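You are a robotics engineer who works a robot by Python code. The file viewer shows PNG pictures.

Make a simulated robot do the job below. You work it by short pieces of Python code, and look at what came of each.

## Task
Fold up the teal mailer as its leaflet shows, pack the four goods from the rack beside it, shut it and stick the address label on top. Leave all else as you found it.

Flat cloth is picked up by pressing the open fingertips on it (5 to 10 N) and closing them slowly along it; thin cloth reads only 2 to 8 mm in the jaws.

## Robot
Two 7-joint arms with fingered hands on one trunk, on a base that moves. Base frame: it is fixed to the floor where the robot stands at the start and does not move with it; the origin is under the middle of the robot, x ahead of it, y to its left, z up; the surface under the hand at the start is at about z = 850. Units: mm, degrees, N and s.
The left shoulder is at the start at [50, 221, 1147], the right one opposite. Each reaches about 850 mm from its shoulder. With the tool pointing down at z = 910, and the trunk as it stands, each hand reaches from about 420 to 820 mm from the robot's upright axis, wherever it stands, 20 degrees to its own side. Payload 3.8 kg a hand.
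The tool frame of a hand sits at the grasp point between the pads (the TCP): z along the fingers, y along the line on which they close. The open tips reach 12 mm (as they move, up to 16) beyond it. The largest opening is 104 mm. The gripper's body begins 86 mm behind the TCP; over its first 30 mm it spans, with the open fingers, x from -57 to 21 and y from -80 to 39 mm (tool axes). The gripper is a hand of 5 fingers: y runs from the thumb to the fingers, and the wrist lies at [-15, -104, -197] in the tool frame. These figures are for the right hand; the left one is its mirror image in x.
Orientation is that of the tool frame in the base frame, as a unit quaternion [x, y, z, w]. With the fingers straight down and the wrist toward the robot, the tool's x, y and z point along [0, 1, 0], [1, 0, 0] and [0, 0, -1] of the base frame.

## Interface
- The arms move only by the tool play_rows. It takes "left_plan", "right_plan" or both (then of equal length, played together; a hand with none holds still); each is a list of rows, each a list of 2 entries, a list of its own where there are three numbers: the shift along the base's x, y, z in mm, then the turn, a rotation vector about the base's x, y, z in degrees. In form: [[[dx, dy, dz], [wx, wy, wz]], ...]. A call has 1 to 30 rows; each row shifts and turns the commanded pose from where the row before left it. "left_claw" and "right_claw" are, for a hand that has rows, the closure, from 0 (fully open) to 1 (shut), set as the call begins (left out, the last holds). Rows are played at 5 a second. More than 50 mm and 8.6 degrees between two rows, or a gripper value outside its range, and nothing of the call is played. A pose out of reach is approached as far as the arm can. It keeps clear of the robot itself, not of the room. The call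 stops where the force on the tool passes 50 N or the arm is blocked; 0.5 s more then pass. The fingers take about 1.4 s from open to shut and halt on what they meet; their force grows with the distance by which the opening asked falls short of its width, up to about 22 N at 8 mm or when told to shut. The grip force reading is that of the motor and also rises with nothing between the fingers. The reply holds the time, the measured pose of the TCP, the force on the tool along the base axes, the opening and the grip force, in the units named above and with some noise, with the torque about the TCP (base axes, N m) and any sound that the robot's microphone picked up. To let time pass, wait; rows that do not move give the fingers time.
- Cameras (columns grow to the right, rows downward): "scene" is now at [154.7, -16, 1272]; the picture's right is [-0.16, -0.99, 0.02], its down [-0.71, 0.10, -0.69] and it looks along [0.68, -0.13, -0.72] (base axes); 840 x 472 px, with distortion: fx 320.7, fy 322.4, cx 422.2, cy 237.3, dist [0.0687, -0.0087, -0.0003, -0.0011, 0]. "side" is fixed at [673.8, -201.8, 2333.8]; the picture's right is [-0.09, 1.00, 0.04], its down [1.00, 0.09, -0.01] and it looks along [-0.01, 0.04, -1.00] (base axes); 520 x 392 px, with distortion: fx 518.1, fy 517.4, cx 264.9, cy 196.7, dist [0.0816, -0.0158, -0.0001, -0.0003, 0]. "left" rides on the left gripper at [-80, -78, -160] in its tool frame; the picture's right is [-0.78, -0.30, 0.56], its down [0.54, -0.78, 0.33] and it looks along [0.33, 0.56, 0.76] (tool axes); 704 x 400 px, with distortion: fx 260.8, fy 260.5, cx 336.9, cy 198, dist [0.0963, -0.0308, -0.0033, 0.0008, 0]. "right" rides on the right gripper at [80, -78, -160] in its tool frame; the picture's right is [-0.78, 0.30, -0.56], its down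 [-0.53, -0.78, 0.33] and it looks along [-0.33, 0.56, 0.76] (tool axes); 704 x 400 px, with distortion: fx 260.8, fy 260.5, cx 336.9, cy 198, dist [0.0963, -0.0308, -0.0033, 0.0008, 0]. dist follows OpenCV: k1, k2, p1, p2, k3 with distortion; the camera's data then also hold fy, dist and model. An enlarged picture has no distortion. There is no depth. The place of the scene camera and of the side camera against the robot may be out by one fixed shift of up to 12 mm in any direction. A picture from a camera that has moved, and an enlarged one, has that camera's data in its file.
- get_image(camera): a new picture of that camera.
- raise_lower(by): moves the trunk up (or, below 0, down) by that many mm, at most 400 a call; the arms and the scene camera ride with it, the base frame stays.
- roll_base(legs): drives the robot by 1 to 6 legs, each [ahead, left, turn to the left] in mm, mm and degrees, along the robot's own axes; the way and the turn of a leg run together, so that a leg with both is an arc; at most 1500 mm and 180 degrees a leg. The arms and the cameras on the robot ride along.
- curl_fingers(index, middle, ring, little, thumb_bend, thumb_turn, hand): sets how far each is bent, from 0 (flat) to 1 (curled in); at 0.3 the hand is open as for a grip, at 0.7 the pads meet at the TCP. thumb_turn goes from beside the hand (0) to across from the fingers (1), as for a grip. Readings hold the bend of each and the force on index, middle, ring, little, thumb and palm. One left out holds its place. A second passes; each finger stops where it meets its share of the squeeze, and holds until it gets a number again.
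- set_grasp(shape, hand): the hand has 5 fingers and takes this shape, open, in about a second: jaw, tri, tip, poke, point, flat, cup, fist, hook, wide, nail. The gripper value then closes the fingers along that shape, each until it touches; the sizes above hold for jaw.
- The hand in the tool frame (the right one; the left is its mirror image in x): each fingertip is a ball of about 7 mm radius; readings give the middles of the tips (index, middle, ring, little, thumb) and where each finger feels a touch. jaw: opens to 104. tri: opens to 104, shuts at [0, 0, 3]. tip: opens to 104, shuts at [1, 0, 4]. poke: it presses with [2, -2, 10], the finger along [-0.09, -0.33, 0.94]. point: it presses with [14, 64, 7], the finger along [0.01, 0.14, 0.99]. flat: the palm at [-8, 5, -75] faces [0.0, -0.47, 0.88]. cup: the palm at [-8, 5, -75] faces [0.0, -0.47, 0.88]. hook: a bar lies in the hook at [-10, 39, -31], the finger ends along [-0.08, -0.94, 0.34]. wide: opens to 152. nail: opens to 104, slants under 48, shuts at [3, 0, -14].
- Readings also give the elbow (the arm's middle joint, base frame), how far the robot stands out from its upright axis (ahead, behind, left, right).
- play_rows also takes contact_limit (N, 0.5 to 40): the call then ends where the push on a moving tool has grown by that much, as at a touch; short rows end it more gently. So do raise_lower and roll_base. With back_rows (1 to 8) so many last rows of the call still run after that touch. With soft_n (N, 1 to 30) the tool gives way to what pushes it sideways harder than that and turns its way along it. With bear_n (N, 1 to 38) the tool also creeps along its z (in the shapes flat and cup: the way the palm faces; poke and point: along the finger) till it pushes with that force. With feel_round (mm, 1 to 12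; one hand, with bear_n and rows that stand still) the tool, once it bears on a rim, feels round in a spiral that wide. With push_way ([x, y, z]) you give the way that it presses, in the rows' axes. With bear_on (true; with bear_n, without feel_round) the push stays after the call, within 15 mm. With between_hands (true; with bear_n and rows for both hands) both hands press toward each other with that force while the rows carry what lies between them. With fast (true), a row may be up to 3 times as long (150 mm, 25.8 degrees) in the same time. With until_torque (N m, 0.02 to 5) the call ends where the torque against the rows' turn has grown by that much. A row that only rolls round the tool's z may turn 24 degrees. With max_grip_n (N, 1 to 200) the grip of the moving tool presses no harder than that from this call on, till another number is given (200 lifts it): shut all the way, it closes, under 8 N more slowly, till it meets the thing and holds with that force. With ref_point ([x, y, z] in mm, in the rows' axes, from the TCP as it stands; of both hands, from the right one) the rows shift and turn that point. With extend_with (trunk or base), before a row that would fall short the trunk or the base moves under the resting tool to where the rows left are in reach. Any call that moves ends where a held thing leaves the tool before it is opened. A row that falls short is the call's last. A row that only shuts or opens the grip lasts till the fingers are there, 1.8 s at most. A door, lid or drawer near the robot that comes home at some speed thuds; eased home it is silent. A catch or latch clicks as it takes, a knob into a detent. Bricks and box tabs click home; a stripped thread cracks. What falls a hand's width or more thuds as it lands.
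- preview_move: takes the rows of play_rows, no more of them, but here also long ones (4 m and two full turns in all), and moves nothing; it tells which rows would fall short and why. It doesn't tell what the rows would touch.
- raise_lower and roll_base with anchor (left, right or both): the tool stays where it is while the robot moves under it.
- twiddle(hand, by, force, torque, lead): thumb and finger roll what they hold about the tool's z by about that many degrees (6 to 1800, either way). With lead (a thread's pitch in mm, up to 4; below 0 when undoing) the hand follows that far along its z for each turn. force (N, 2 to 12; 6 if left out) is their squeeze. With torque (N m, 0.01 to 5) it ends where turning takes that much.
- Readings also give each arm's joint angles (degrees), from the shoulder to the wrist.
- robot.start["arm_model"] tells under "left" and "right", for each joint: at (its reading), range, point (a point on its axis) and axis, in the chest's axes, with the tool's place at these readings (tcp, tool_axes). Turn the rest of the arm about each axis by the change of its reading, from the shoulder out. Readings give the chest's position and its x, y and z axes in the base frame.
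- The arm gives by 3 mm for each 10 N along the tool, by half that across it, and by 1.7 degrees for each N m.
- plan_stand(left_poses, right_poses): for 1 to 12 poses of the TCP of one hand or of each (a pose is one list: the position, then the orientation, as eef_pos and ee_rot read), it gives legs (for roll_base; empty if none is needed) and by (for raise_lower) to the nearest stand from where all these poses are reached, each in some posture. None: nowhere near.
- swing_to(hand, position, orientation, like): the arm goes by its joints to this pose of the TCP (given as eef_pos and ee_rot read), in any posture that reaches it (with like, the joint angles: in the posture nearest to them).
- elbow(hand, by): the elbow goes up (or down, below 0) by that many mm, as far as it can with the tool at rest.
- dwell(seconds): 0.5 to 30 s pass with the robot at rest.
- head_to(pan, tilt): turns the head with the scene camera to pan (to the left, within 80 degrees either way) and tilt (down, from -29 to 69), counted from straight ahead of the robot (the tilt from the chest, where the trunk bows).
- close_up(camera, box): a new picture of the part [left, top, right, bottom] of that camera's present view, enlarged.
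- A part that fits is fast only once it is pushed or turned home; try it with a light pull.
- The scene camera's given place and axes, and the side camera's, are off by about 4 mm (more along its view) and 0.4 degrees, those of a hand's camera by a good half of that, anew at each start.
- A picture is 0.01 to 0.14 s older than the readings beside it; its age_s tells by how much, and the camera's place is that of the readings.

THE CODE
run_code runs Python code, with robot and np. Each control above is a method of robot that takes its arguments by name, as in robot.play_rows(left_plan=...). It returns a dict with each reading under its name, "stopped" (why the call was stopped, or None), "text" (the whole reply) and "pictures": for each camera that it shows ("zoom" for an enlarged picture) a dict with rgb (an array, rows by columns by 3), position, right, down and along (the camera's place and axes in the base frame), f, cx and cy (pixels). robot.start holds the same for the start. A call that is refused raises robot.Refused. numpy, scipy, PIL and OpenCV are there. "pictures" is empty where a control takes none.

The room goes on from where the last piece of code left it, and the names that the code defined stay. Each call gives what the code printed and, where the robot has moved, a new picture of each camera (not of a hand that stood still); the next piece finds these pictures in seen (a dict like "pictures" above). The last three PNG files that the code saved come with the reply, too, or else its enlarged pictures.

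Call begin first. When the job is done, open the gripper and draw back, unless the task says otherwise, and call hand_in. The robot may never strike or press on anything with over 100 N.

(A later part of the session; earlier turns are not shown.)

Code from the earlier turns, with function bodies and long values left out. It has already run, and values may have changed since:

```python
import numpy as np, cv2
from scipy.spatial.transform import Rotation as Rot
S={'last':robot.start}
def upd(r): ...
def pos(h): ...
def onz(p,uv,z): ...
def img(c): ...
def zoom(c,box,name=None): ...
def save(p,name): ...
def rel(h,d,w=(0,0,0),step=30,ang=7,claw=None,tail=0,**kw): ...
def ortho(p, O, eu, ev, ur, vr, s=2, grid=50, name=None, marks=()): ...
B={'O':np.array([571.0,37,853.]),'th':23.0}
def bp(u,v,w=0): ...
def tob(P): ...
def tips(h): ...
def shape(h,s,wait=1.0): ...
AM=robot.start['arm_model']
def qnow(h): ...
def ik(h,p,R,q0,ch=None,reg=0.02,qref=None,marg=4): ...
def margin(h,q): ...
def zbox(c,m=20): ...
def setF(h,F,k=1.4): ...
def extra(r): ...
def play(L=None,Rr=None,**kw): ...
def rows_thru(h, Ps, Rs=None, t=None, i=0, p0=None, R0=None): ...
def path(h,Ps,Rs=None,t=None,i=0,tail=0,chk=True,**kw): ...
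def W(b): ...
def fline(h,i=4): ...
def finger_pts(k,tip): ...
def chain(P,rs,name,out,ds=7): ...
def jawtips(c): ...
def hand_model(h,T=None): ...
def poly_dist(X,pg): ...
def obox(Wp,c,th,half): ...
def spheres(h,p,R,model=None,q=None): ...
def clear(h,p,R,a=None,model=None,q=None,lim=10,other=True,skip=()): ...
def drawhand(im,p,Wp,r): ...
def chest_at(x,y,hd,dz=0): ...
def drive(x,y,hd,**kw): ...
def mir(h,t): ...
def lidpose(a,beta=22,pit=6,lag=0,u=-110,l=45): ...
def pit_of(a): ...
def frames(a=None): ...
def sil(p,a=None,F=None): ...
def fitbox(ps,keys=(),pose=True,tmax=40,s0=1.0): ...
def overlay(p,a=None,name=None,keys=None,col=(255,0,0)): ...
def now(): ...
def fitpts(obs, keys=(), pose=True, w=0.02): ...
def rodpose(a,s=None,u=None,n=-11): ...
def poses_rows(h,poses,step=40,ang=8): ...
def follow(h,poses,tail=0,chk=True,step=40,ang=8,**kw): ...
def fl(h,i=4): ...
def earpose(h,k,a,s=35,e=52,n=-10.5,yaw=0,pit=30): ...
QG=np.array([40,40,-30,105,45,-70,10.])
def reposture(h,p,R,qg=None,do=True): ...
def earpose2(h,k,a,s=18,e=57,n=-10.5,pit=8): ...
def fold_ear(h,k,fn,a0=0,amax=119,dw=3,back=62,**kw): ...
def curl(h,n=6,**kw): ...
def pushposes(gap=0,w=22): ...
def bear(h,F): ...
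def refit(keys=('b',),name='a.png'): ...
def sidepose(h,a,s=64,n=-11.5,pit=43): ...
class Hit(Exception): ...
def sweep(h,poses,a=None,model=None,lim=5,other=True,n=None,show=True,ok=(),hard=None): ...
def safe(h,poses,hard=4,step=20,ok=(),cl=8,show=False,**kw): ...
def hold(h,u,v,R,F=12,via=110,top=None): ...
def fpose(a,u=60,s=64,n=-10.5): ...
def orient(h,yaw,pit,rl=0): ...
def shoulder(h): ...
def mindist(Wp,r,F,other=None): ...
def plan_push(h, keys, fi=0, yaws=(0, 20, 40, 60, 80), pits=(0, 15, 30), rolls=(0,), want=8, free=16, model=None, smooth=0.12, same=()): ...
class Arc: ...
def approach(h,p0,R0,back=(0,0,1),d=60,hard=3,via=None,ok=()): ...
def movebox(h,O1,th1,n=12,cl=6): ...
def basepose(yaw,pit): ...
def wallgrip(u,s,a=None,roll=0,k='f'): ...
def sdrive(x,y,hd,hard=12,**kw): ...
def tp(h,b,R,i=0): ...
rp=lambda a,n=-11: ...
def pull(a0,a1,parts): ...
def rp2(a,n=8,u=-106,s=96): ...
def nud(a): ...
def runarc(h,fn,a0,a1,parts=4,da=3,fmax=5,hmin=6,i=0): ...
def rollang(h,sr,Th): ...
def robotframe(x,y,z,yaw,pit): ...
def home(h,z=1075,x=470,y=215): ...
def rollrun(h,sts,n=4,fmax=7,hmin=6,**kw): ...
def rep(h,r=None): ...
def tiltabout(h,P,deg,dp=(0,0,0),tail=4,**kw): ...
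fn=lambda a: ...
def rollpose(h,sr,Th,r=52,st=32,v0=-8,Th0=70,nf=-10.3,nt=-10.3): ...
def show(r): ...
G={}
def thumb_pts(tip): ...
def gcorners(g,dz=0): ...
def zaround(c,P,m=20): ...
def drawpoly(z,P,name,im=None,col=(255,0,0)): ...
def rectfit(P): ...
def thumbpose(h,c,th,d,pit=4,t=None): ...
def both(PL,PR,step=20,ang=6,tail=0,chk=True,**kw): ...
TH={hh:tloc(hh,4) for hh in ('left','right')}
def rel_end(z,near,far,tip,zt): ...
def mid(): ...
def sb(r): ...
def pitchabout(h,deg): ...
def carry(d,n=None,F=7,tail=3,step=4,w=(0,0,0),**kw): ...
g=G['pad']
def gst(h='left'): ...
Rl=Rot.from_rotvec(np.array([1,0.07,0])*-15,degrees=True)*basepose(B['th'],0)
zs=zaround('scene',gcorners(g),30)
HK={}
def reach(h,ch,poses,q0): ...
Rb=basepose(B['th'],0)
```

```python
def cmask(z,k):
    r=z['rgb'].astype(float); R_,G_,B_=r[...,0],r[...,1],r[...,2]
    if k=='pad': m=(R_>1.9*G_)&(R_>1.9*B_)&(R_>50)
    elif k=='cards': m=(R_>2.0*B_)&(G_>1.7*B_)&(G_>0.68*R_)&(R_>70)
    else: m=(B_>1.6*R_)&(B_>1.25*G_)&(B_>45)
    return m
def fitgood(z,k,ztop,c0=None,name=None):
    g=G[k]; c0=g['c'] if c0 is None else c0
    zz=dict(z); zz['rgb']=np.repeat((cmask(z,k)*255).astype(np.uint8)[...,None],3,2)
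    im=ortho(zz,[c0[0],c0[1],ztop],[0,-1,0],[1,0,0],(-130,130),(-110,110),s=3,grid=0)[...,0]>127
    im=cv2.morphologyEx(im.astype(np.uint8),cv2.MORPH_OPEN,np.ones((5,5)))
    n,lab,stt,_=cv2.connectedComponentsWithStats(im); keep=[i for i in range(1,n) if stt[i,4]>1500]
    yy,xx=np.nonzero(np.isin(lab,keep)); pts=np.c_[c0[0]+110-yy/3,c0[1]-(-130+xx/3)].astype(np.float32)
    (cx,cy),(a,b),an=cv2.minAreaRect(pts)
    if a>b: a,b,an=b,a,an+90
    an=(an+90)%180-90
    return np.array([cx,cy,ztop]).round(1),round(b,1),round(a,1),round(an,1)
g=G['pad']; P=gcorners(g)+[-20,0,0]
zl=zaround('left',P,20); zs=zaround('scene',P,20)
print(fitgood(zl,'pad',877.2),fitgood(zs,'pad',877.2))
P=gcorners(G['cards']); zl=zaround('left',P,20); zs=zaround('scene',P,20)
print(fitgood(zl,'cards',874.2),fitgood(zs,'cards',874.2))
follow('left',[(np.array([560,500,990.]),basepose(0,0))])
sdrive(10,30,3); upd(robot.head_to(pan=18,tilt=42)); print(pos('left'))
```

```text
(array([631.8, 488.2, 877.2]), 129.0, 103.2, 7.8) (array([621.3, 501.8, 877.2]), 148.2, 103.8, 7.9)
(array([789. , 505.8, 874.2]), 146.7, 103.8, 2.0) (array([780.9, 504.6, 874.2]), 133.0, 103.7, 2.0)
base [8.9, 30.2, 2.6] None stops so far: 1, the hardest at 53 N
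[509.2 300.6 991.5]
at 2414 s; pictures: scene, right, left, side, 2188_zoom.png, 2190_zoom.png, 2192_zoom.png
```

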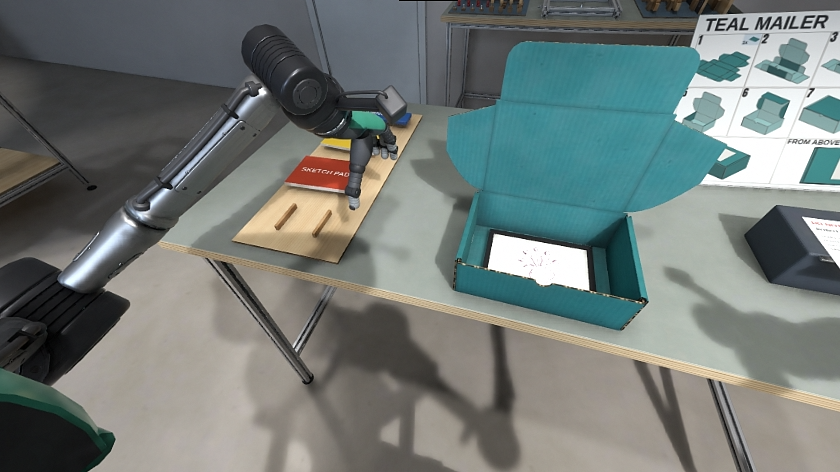

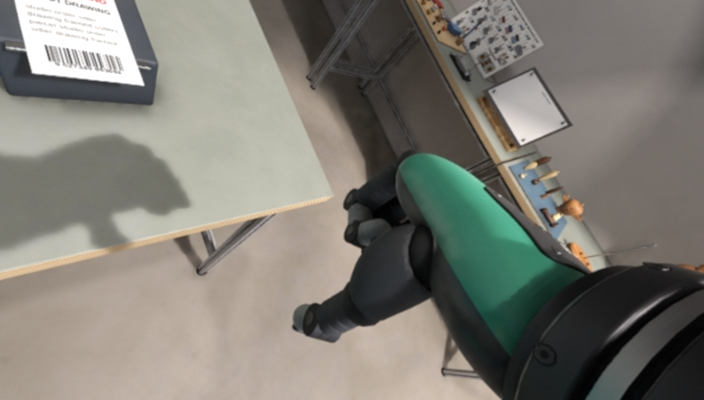

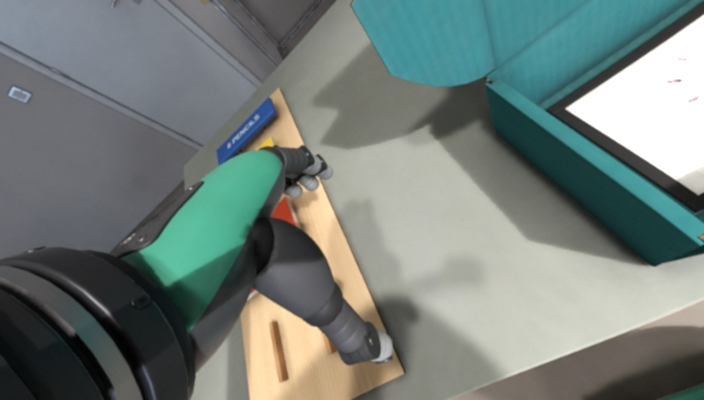

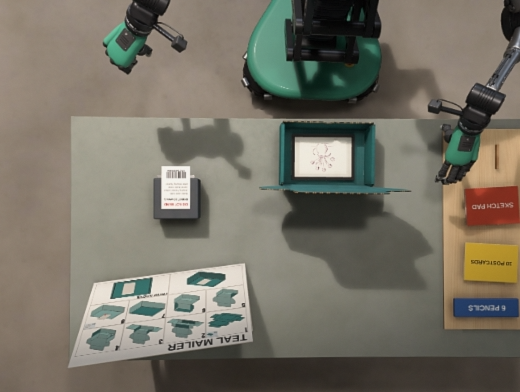

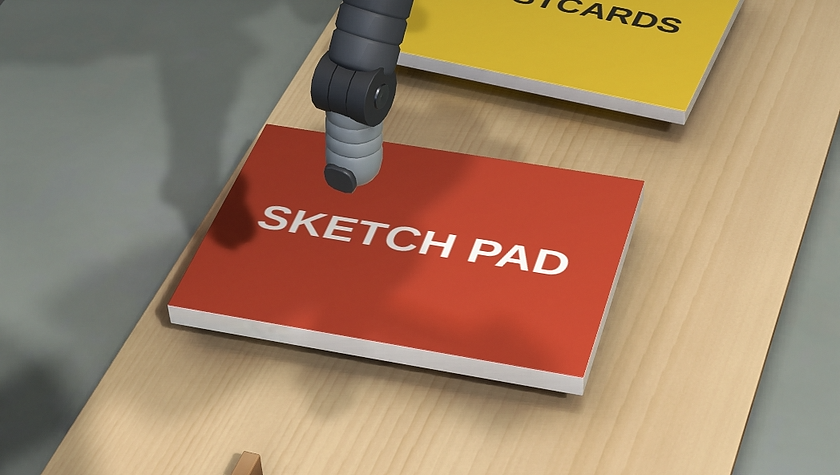

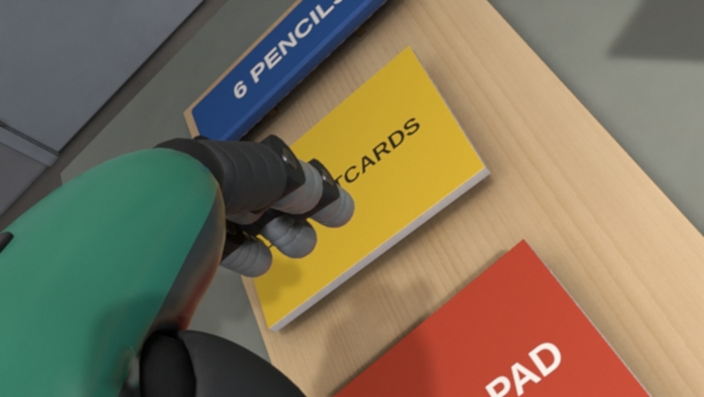

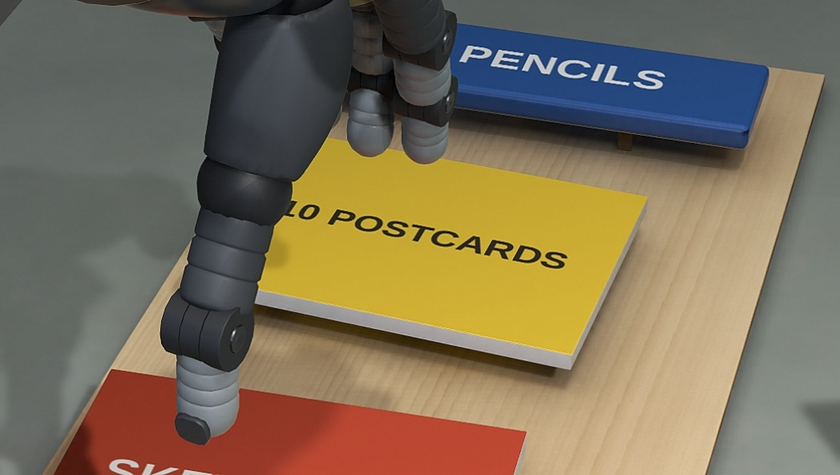

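```python
G['pad']['c']=np.array([627.5,499.5,877.2]); G['pad']['th']=7.9
G['cards']['c']=np.array([785.5,509,875.5]); G['cards']['th']=2.0
rel('left',[0,0,0],tail=3,claw=0.26)
Rb=basepose(B['th'],0)
P=[(bp(-200,-12,112),Rb),(bp(0,-4,112),Rb),(bp(0,-3,45),Rb)]
r=safe('left',P,hard=2,step=25,cl=3,show=True); print(fl('left'),tob(tips('left')).round(1),qnow('left').round())
z=zbox('scene',10); save(z,'a.png'); z=zbox('side',10); save(z,'b.png')
```

```text
leg 0 ikerr 0.0 q [41, 37, -33, 119, 29, -96, 43] []
 leg 1 ikerr 0.0 q [55, 7, -52, 99, 14, -102, 55] []
 leg 2 ikerr 0.0 q [50, 9, -56, 96, 10, -94, 57] []
l tip [2.0, -67.0, 46.0] ff [0.0, 0.1, 0.1, 0.0, 0.1, 0.1] F [0.0, 0.4, 0.5] [[  7.3  60.3  44.1]
 [-10.   61.9  43.5]
 [-25.5  61.3  47.2]
 [-41.7  59.   66. ]
 [  2.3 -66.6  45.7]] [ 55.  11. -61.  96.  16. -92.  61.]
at 2430 s; pictures: scene, left, side, a.png, b.png
```

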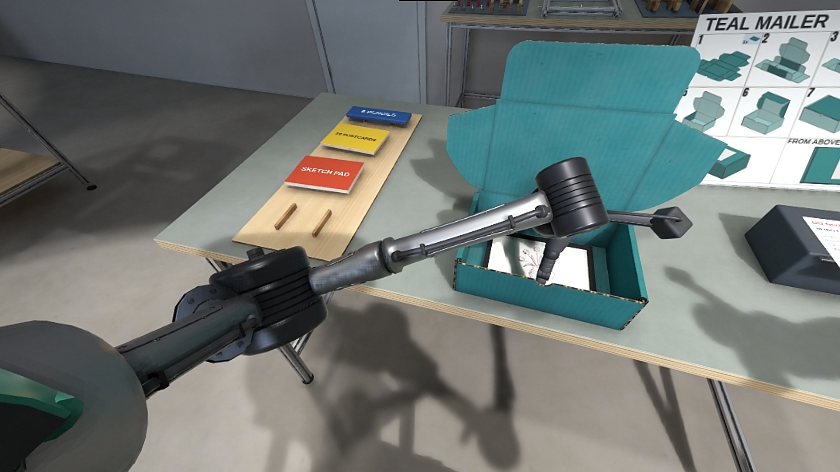

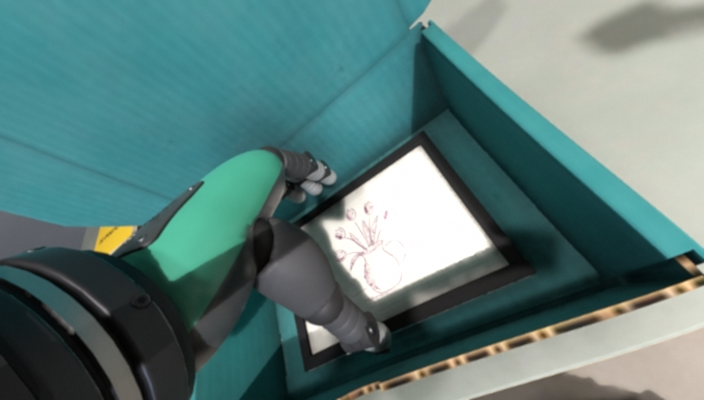

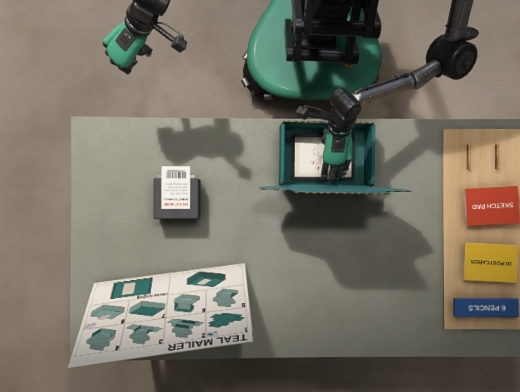

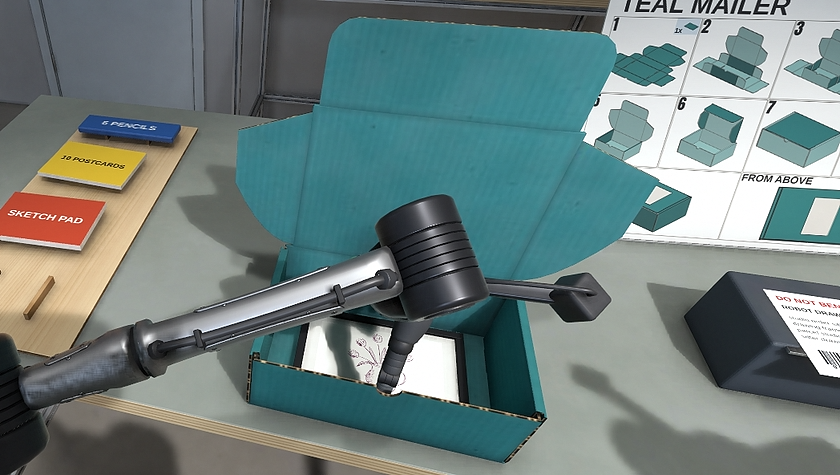

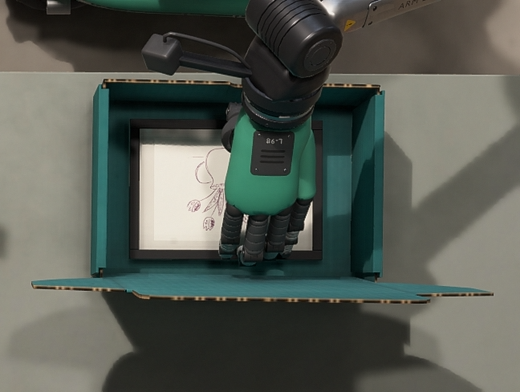

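```python
rel('left',[0,0,0],tail=2,claw=0.3)
follow('left',[(bp(0,-2,28),Rb)],step=8,contact_limit=2)
r=rel('left',[0,0,-14],step=1,contact_limit=1.3); r=upd(robot.dwell(seconds=0.5)); gst(); print(tob(pos('left')).round(1),tob(tips('left')).round(1))
Wtouch=tob(pos('left'))[2]
g=G['pad']; Rg=basepose(g['th'],0); c=g['c'].copy()
follow('left',[(bp(0,-3,112),Rb),(bp(-200,-12,112),Rb),(np.r_[c[:2],930],Rg)],step=25)
follow('left',[(np.r_[c[:2],885],Rg)],step=12,tail=3,left_claw=0.21)
r=rel('left',[0,0,-28],step=1.5,contact_limit=1.5); r=upd(robot.dwell(seconds=0.5)); gst(); print(pos('left'))
zl=zaround('left',gcorners(g),25); save(zl,'a.png')
zs=zaround('scene',gcorners(g),15); save(zs,'b.png')
```

```text
stopped: stopped in row 9 (left hand): the force on the tool changed by as much as was asked; the comman
w 106.7 ff [0.1, 1.0, 0.0, 0.1, 0.0, 0.0] F [-0.41  0.36  1.21] tipz [873.3 872.8 875.4 893.3 874. ] touch [None, [11.0, 62.3, 10.3], None, None, None]
[-0.5 -1.8 22.5] [[  5.7  57.   20.3]
 [-10.9  57.9  19.8]
 [-27.9  60.1  22.4]
 [-41.7  53.1  40.3]
 [ -0.7 -62.8  21. ]]
stopped: stopped in row 18 (left hand): the force on the tool changed by as much as was asked; the comma
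w 120.1 ff [0.0, 1.6, 0.0, 0.1, 0.1, 0.0] F [-0.43 -0.37  1.26] tipz [865.7 864.5 868.6 887.8 866.1] touch [None, [9.2, 71.9, 7.1], None, None, None]
[628.8 499.5 863.9]
at 2447 s; pictures: scene, left, side, a.png, b.png
```

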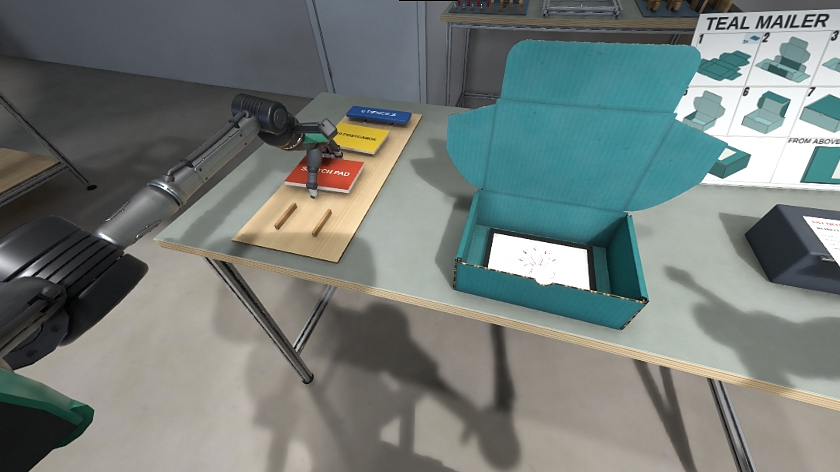

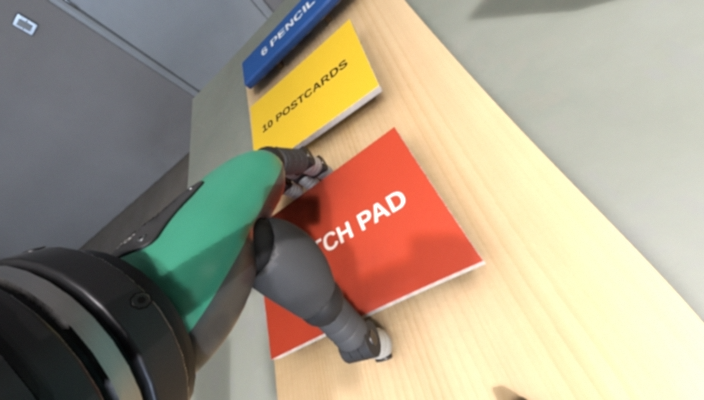

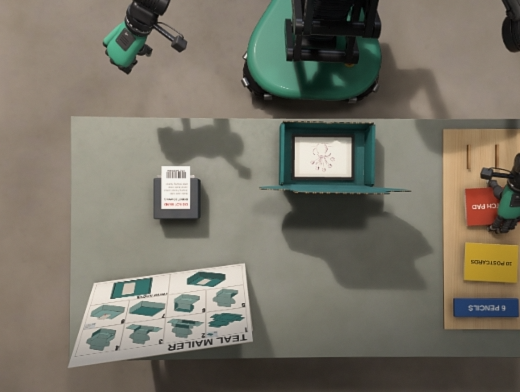

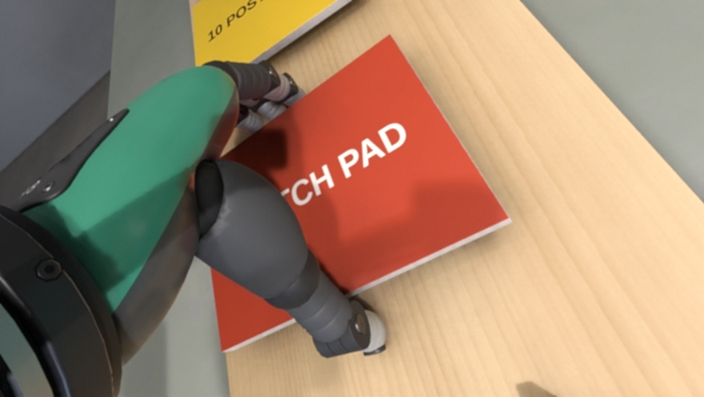

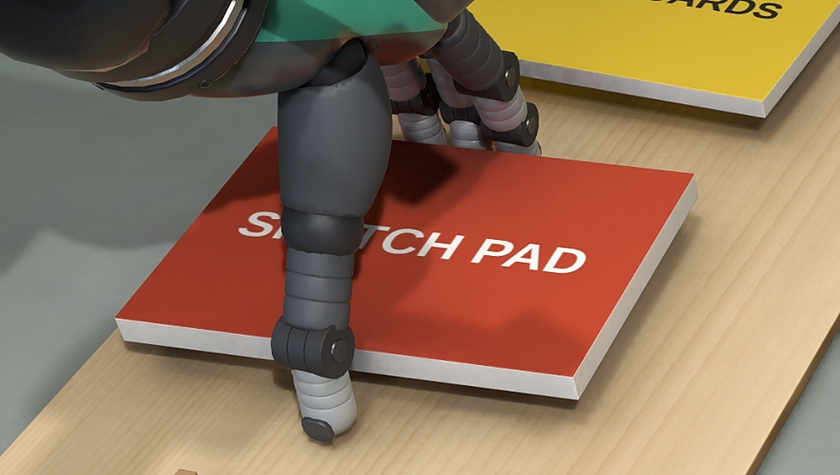

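```python
rel('left',[0,0,3.2],step=3,tail=1)
for cl in (0.26,0.30):
    r=rel('left',[0,0,0],tail=4,claw=cl,max_grip_n=5); gst()
r=rel('left',[0,0,6],step=2,tail=3); gst()
Zs=[zaround('scene',gcorners(g),15)]
for k in range(5):
    r=upd(robot.dwell(seconds=4)); gst()
Zs.append(zaround('scene',gcorners(g),15))
save(Zs[0],'a.png'); save(Zs[1],'b.png')
```

```text
w 113.2 ff [0.3, 0.0, 0.1, 0.1, 0.0, 0.0] F [ 0.2  -0.17 -0.13] tipz [864.8 863.8 867.1 884.7 865.1] touch None
w 110.4 ff [1.8, 0.0, 0.8, 0.2, 1.4, 0.0] F [0.12 0.04 0.67] tipz [865.5 863.3 865.7 883.3 864.8] touch [[-7.2, 52.7, -11.4], None, [27.8, 53.0, -2.1], None, [-0.6, -52.1, -11.2]]
w 111.2 ff [1.2, 0.1, 0.5, 0.0, 1.9, 0.0] F [ 0.37 -0.24 -0.94] tipz [869.1 867.8 870.4 888.1 869.4] touch [[-6.3, 53.8, -9.8], None, [28.6, 53.3, -0.8], None, [-0.9, -51.7, -11.5]]
w 103.6 ff [4.9, 1.0, 0.3, 0.1, 3.5, 0.1] F [1.83 0.18 2.18] tipz [871.4 868.8 873.2 889.6 870.8] touch [[-6.9, 52.0, -4.1], [14.2, 53.5, 5.0], [27.7, 52.3, -0.3], None, [-0.4, -53.5, -4.9]]
w 103.6 ff [4.9, 1.0, 0.4, 0.0, 3.5, 0.1] F [2.3  0.02 2.78] tipz [871.4 868.8 873.2 889.6 870.8] touch [[-7.1, 52.7, -4.1], [13.9, 54.6, 4.9], [27.1, 52.0, 0.2], None, [0.0, -52.0, -5.6]]
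w 103.6 ff [4.9, 1.0, 0.4, 0.1, 3.5, 0.0] F [2.5  0.15 2.77] tipz [871.4 868.8 873.2 889.6 870.8] touch [[-7.2, 51.8, -4.0], [13.2, 54.0, 5.6], [26.8, 52.6, 0.5], None, [-0.4, -52.9, -5.5]]
w 103.6 ff [4.8, 1.0, 0.4, 0.1, 3.5, 0.0] F [2.43 0.31 2.72] tipz [871.4 868.8 873.2 889.6 870.8] touch [[-7.2, 51.0, -3.9], [13.1, 53.8, 4.7], [26.9, 52.8, -1.2], None, [-0.1, -53.3, -4.9]]
w 103.6 ff [4.9, 1.0, 0.3, 0.0, 3.4, 0.0] F [2.35 0.13 2.62] tipz [871.4 868.8 873.2 889.6 870.8] touch [[-6.4, 51.4, -4.6], [13.6, 54.2, 5.0], [26.8, 51.9, -0.2], None, [-0.6, -52.7, -5.2]]
at 2473 s; pictures: scene, left, side, a.png, b.png
```

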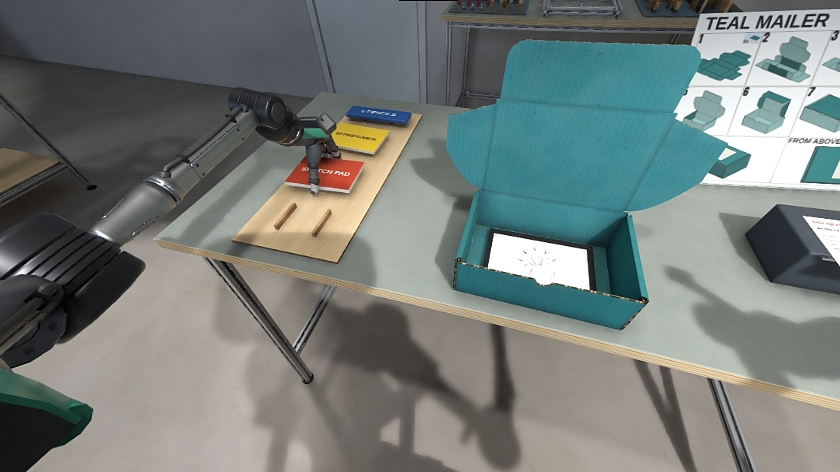

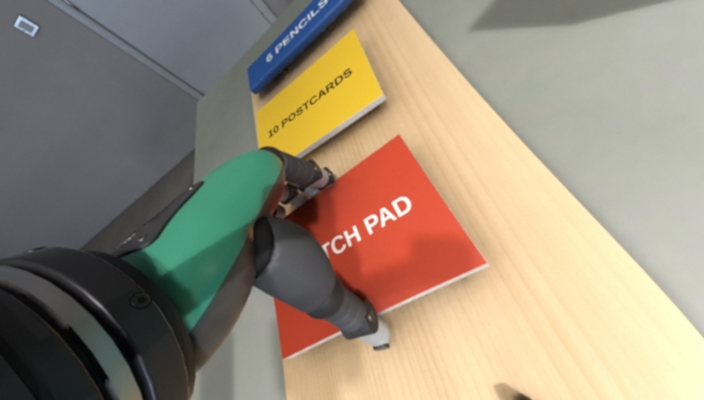

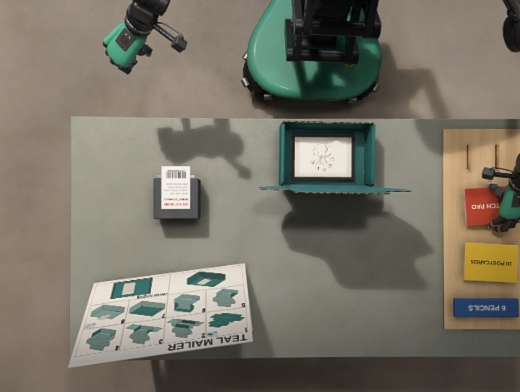

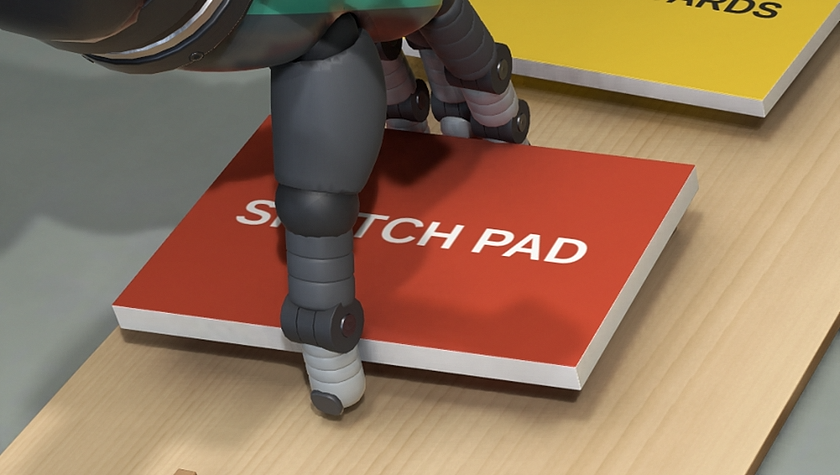

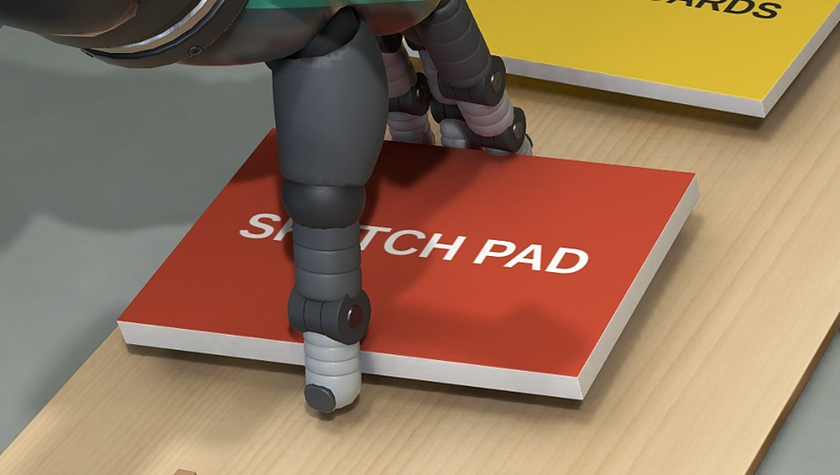

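```python
r=rel('left',[0,0,0],tail=4,claw=0.2,max_grip_n=200); gst()
rel('left',[0,0,40],step=8)
follow('left',[robotframe(500,330,1000,0,10)],step=25)
p=img('scene'); print('foot',onz(p,(308,380),0),'leg top',onz(p,(208,259),820),'cross',onz(p,(330,290),100))
zs=zaround('scene',gcorners(G['pad']),15); print(fitgood(zs,'pad',877.2))
print(TH)
for bx in (20,50,80):
  for yw in (90,75,60):
    ch=chest_at(bx,440,6)
    o=[]
    for h in ('left','right'):
        sg=1 if h=='right' else -1; a=np.radians(8); eu=np.array([np.sin(a),-np.cos(a),0])
        R=basepose(8+sg*yw,28); p_=np.array([627,499,872])+sg*81*eu-R.apply([0,-54,2])
        o.append(reach(h,ch,[(p_,R)],QG)[0])
    print(bx,yw,o)
zoom('scene',[150,230,420,420],'a.png')
```

```text
w 122.5 ff [0.0, 0.0, 0.1, 0.0, 0.0, 0.0] F [ 0.49 -0.04  0.84] tipz [874.6 873.  877.6 896.9 875.3] touch None
foot [[392.40499245 689.24127438   0.        ]] leg top [[361.57477234 619.25446336 820.        ]] cross [[730.06605592 776.78514315 100.        ]]
(array([619.9, 501.4, 877.2]), 148.4, 103.7, 8.2)
{'left': array([  0.4, -48.7,   3.1]), 'right': array([  0.3, -48.2,   3.1])}
20 90 [(np.float64(0.1), 27, [60, 5, -16, 40, 80, -84, -85]), (np.float64(0.1), 26, [66, 4, -13, 29, 79, -88, -92])]
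20 75 [(np.float64(0.0), 32, [49, 10, -19, 59, 79, -69, -69]), (np.float64(0.0), 32, [52, 10, -17, 53, 81, -75, -74])]
20 60 [(np.float64(0.0), 38, [44, 15, -25, 72, 73, -54, -51]), (np.float64(0.0), 37, [45, 15, -21, 68, 77, -59, -58])]
50 90 [(np.float64(0.0), 31, [51, 9, -18, 56, 83, -83, -77]), (np.float64(0.0), 27, [54, 9, -17, 50, 83, -88, -82])]
50 75 [(np.float64(0.0), 37, [43, 14, -21, 71, 80, -68, -64]), (np.float64(0.0), 36, [45, 13, -19, 66, 82, -73, -68])]
50 60 [(np.float64(0.0), 42, [39, 20, -26, 82, 73, -53, -46]), (np.float64(0.0), 41, [40, 19, -23, 78, 76, -58, -52])]
80 90 [(np.float64(0.0), 32, [44, 13, -20, 69, 85, -82, -73]), (np.float64(0.0), 28, [47, 12, -19, 64, 85, -86, -76])]
80 75 [(np.float64(0.0), 40, [38, 18, -22, 81, 81, -67, -60]), (np.float64(0.0), 39, [40, 17, -20, 77, 82, -72, -64])]
80 60 [(np.float64(0.0), 47, [34, 24, -27, 90, 73, -51, -42]), (np.float64(0.0), 45, [35, 22, -25, 87, 76, -56, -48])]
at 2479 s; pictures: scene, left, side, a.png
```

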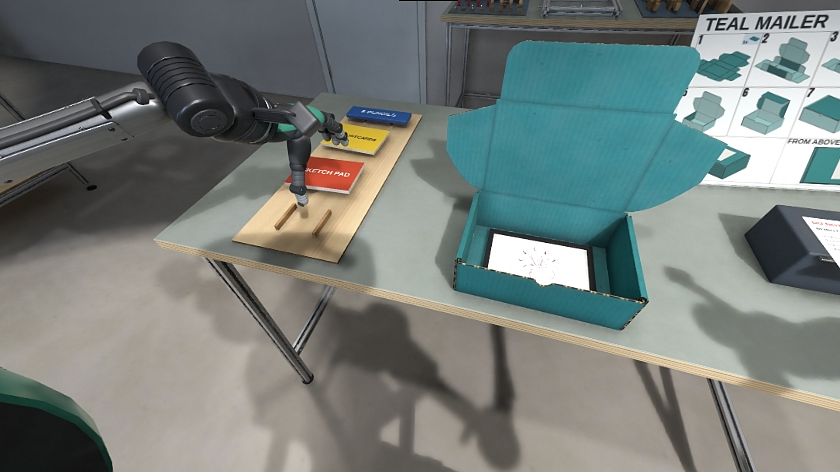

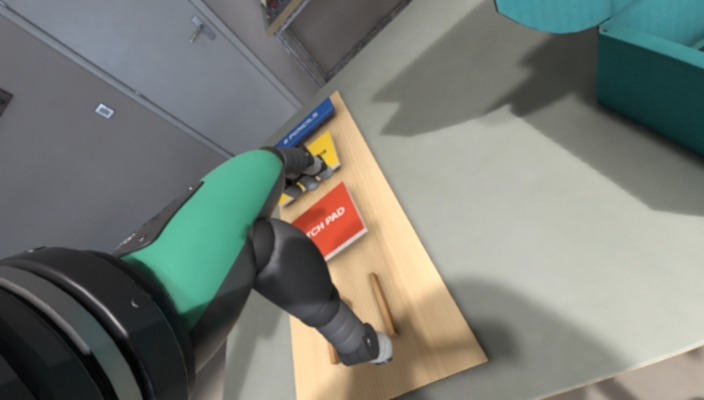

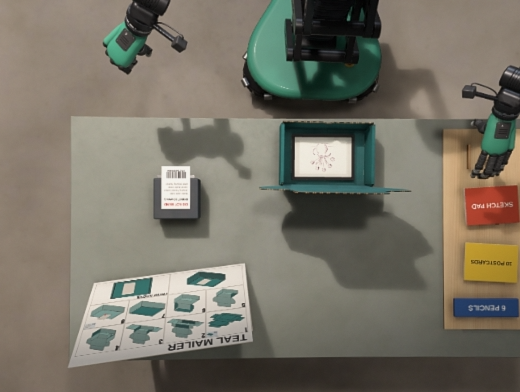

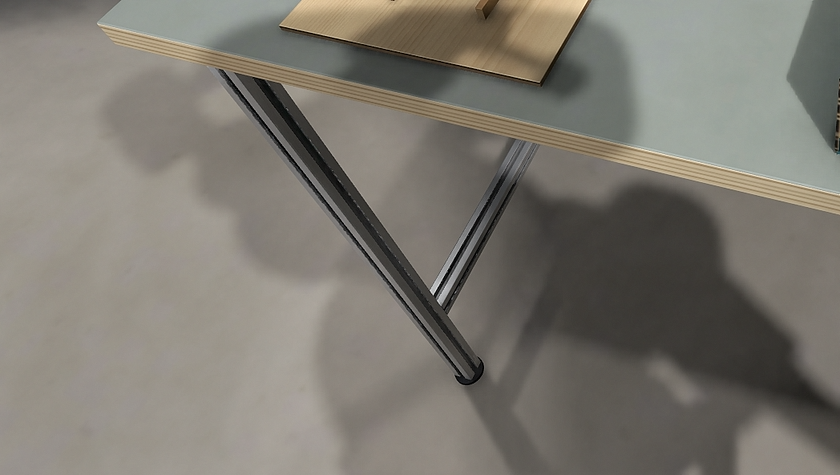

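```python
z=zoom('side',[220,0,410,130],'a.png'); p=img('side')
bx,by,bh=S['last']['robot x, y, heading']
for uv in ((245,93),(255,100),(315,101),(372,95),(383,75),(243,75)):
    print(uv,[Rot.from_euler('z',-bh,degrees=True).apply(onz(p,uv,zz)[0]-[bx,by,0]).round()[:2].tolist() for zz in (50,200)])
print(S['last']['stands out'])
shape('left','jaw'); rel('left',[0,0,0],tail=4,claw=0.23,max_grip_n=200)
curl('left',index=1,middle=1,ring=1,little=1)
print(S['last']['right_fingertips'])
```

```text
(245, 93) [[173.0, -272.0], [205.0, -271.0]]
(255, 100) [[202.0, -227.0], [231.0, -229.0]]
(315, 101) [[193.0, 39.0], [223.0, 19.0]]
(372, 95) [[155.0, 291.0], [187.0, 254.0]]
(383, 75) [[64.0, 335.0], [103.0, 296.0]]
(243, 75) [[95.0, -284.0], [131.0, -283.0]]
[582.0, 371.0, 580.0, 598.0]
left bend [1.0, 1.0, 1.0, 1.0, 0.33, 1.0] tips [[-5.1, -5.3, -58.1], [9.6, -6.4, -56.9], [24.1, -10.2, -63.0], [36.0, -10.7, -67.0], [-0.5, -47.9, 3.4]]
[[6.1, -4.7, -58.1], [-9.3, -6.8, -57.8], [-23.7, -9.9, -62.1], [-35.3, -9.7, -66.8], [0.2, -48.2, 3.4]]
at 2492 s; pictures: scene, left, side, a.png
```

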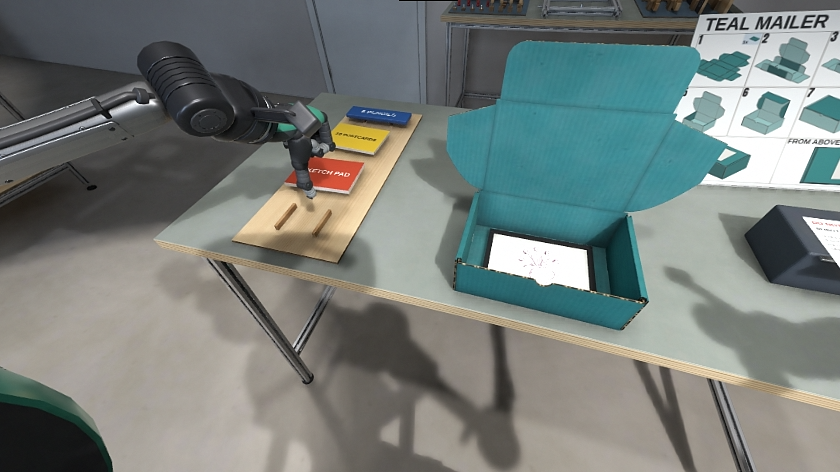

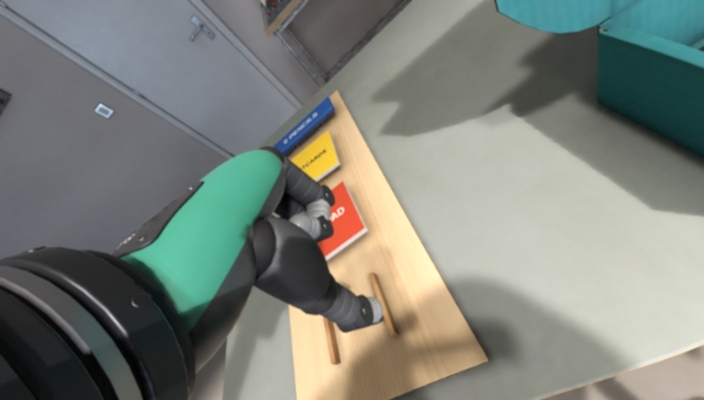

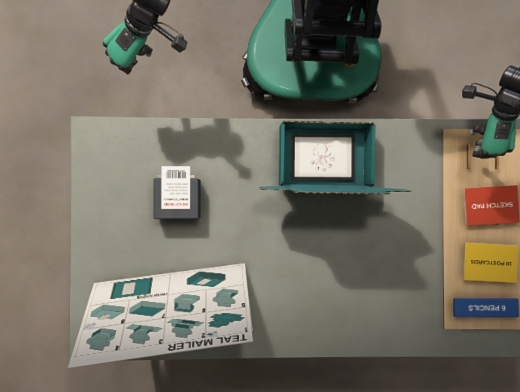

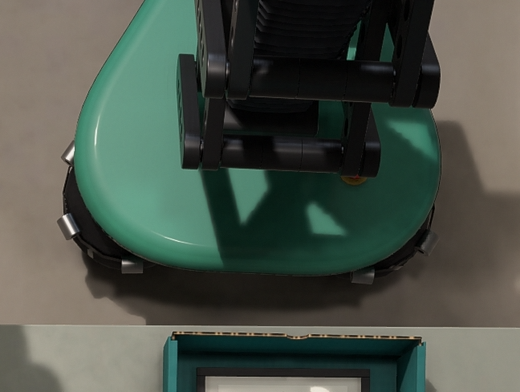

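```python
src='''
def tpose(h,c,th,d,pit=28,yw=78,t=None):
    sg=1 if h=='right' else -1; a=np.radians(th); eu=np.array([np.sin(a),-np.cos(a),0])
    R=basepose(th+sg*yw,pit); t=TH[h] if t is None else t
    return np.array(c,float)+sg*d*eu-R.apply(t),R
def pairclear(c,th,d,pit=28,yw=78,lim=12):
    P={h:tpose(h,c,th,d,pit,yw) for h in ('left','right')}
    for h,o in (('left','right'),('right','left')):
        print(' ',h,clear(h,*P[h],lim=lim,other=spheres(o,*P[o]))[:6])
def tb(c,th,d,pit=28,yw=78,**kw):
    return both([tpose('left',c,th,d,pit,yw)],[tpose('right',c,th,d,pit,yw)],**kw)
'''
exec(src); open('lib33.py','w').write(src)
for yw in (90,78,65):
    print(yw); pairclear(bp(0,0,22),B['th'],75,28,yw); pairclear(bp(0,0,22),B['th'],90,28,yw)
follow('left',[robotframe(480,260,1030,-10,12)],step=25)
sdrive(25,440,6); upd(robot.head_to(pan=0,tilt=42))
g=G['pad']; g['c']=np.array([626,499.5,877.2]); g['th']=8.2
safe('right',[robotframe(420,-450,1050,-30,5),robotframe(470,-330,1050,-5,12),robotframe(500,-240,1020,30,20)],hard=10,step=30,cl=None,show=True)
PL=[tpose('left',g['c']+[0,0,60],g['th'],110)]; PR=[tpose('right',g['c']+[0,0,60],g['th'],110)]
sweep('left',PL,lim=15,hard=8); sweep('right',PR,lim=15,hard=8)
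r=both(PL,PR,step=25); print(qnow('left').round(),qnow('right').round())
```

```text
90
  left [(10.7, 'thumb', 'il')]
  right [(10.2, 'thumb', 'ir')]
  left [(-3.7, 'thumb', 'il'), (-1.7, 'thumb', 'pl'), (5.9, 'thumb', 'sl'), (8.3, 'thumb', 'ebl'), (9.6, 'thumb', 'efl')]
  right [(-4.1, 'thumb', 'ir'), (-2.2, 'thumb', 'pr'), (5.4, 'thumb', 'sr'), (7.2, 'thumb', 'ebr'), (8.3, 'thumb', 'efr')]
78
  left [(11.3, 'thumb', 'il')]
  right [(10.7, 'thumb', 'ir')]
  left [(-3.1, 'thumb', 'il'), (-1.0, 'thumb', 'pl'), (6.6, 'thumb', 'sl'), (9.2, 'thumb', 'efl'), (10.7, 'thumb', 'ebl')]
  right [(-3.6, 'thumb', 'ir'), (-1.7, 'thumb', 'pr'), (5.9, 'thumb', 'sr'), (7.5, 'thumb', 'efr'), (9.5, 'thumb', 'ebr')]
65
  left []
  right []
  left [(-1.6, 'thumb', 'il'), (0.5, 'thumb', 'pl'), (8.1, 'thumb', 'sl'), (9.9, 'thumb', 'efl')]
  right [(-2.3, 'thumb', 'ir'), (-0.2, 'thumb', 'pr'), (7.3, 'thumb', 'sr'), (8.0, 'thumb', 'efr')]
base [26.4, 442.4, 6.1] None stops so far: 1, the hardest at 53 N
 leg 0 ikerr 0.0 q [1, 59, 30, 127, 43, -97, 40] []
 leg 1 ikerr 0.0 q [13, 61, 10, 131, 47, -82, 35] []
 leg 2 ikerr 0.0 q [16, 55, 1, 123, 65, -60, 0] []
 leg 0 ikerr 0.0 q [56, 24, -34, 66, 97, -68, -63] []
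 leg 0 ikerr 0.0 q [58, 19, -26, 58, 93, -78, -69] [(-2.3, 'wrist', 'wl'), (-0.7, 'forearm', 'wl')]
Traceback (most recent call last):
  File "code236", line 21, in <module>
    sweep('left',PL,lim=15,hard=8); sweep('right',PR,lim=15,hard=8)
                                    ~~~~~^^^^^^^^^^^^^^^^^^^^^^^^^^
Hit: [(-2.3, 'wrist', 'wl'), (-0.7, 'forearm', 'wl')]
at 2501 s; pictures: scene, right, left, side
```

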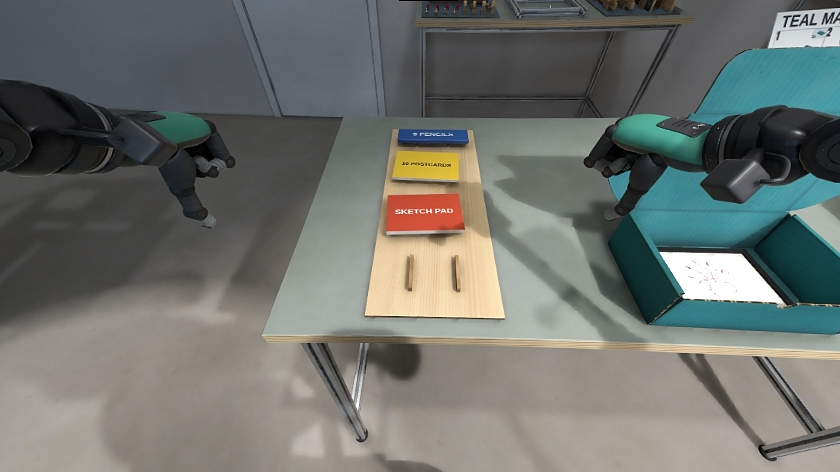

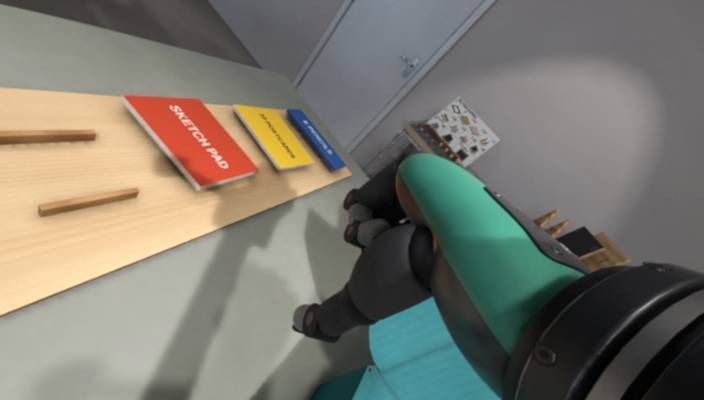

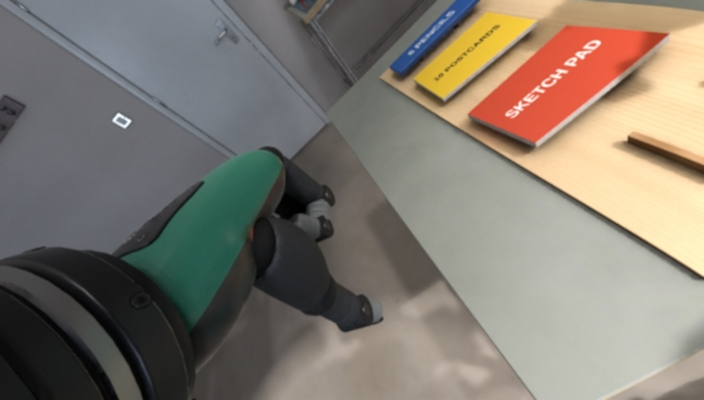

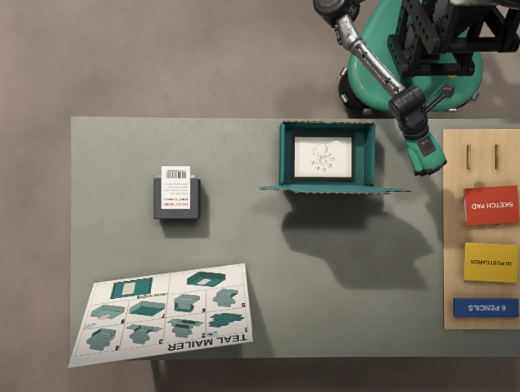

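```python
PIT,YW=25,65
for cam in ('left','right','scene'):
    print(cam,fitgood(zaround(cam,gcorners(g),12),'pad',877.2))
pairclear(bp(0,0,22),B['th'],76,PIT,YW); pairclear(bp(0,0,22),B['th'],86,PIT,YW)
PL=[tpose('left',g['c']+[-60,0,80],g['th'],100,PIT,YW),tpose('left',g['c']+[0,0,32],g['th'],92,PIT,YW)]; PR=[tpose('right',g['c']+[-60,0,80],g['th'],100,PIT,YW),tpose('right',g['c']+[0,0,32],g['th'],92,PIT,YW)]
sweep('left',PL,lim=25,hard=1); sweep('right',PR,lim=25,hard=1)
r=both(PL,PR,step=20,tail=2); print(qnow('left').round(),qnow('right').round(),tips('left')[4],tips('right')[4])
zs=zaround('scene',gcorners(g),30); save(zs,'a.png')
```

```text
left (array([629.2, 497.8, 877.2]), 147.1, 103.6, 8.4)
right (array([627.3, 500. , 877.2]), 148.7, 104.3, 8.1)
scene (array([621.2, 501.6, 877.2]), 148.2, 104.2, 8.2)
  left []
  right []
  left [(5.2, 'thumb', 'il'), (7.6, 'thumb', 'pl')]
  right [(4.5, 'thumb', 'ir'), (6.9, 'thumb', 'pr')]
 leg 0 ikerr 0.0 q [47, 37, -36, 96, 85, -55, -34] []
 leg 1 ikerr 0.0 q [52, 26, -38, 75, 86, -54, -47] [(14.9, 'thumb', 'rack')]
 leg 0 ikerr 0.0 q [45, 29, -27, 91, 82, -65, -41] []
 leg 1 ikerr 0.0 q [51, 21, -29, 69, 84, -64, -56] [(1.4, 'thumb', 'rack'), (22.0, 'wrist', 'wl')]
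[ 52.  26. -38.  75.  86. -54. -47.] [ 52.  21. -30.  69.  84. -63. -55.] [612.44791714 589.46332136 906.69512151] [638.09366401 411.22795616 909.72748781]
at 2505 s; pictures: scene, right, left, side, a.png
```

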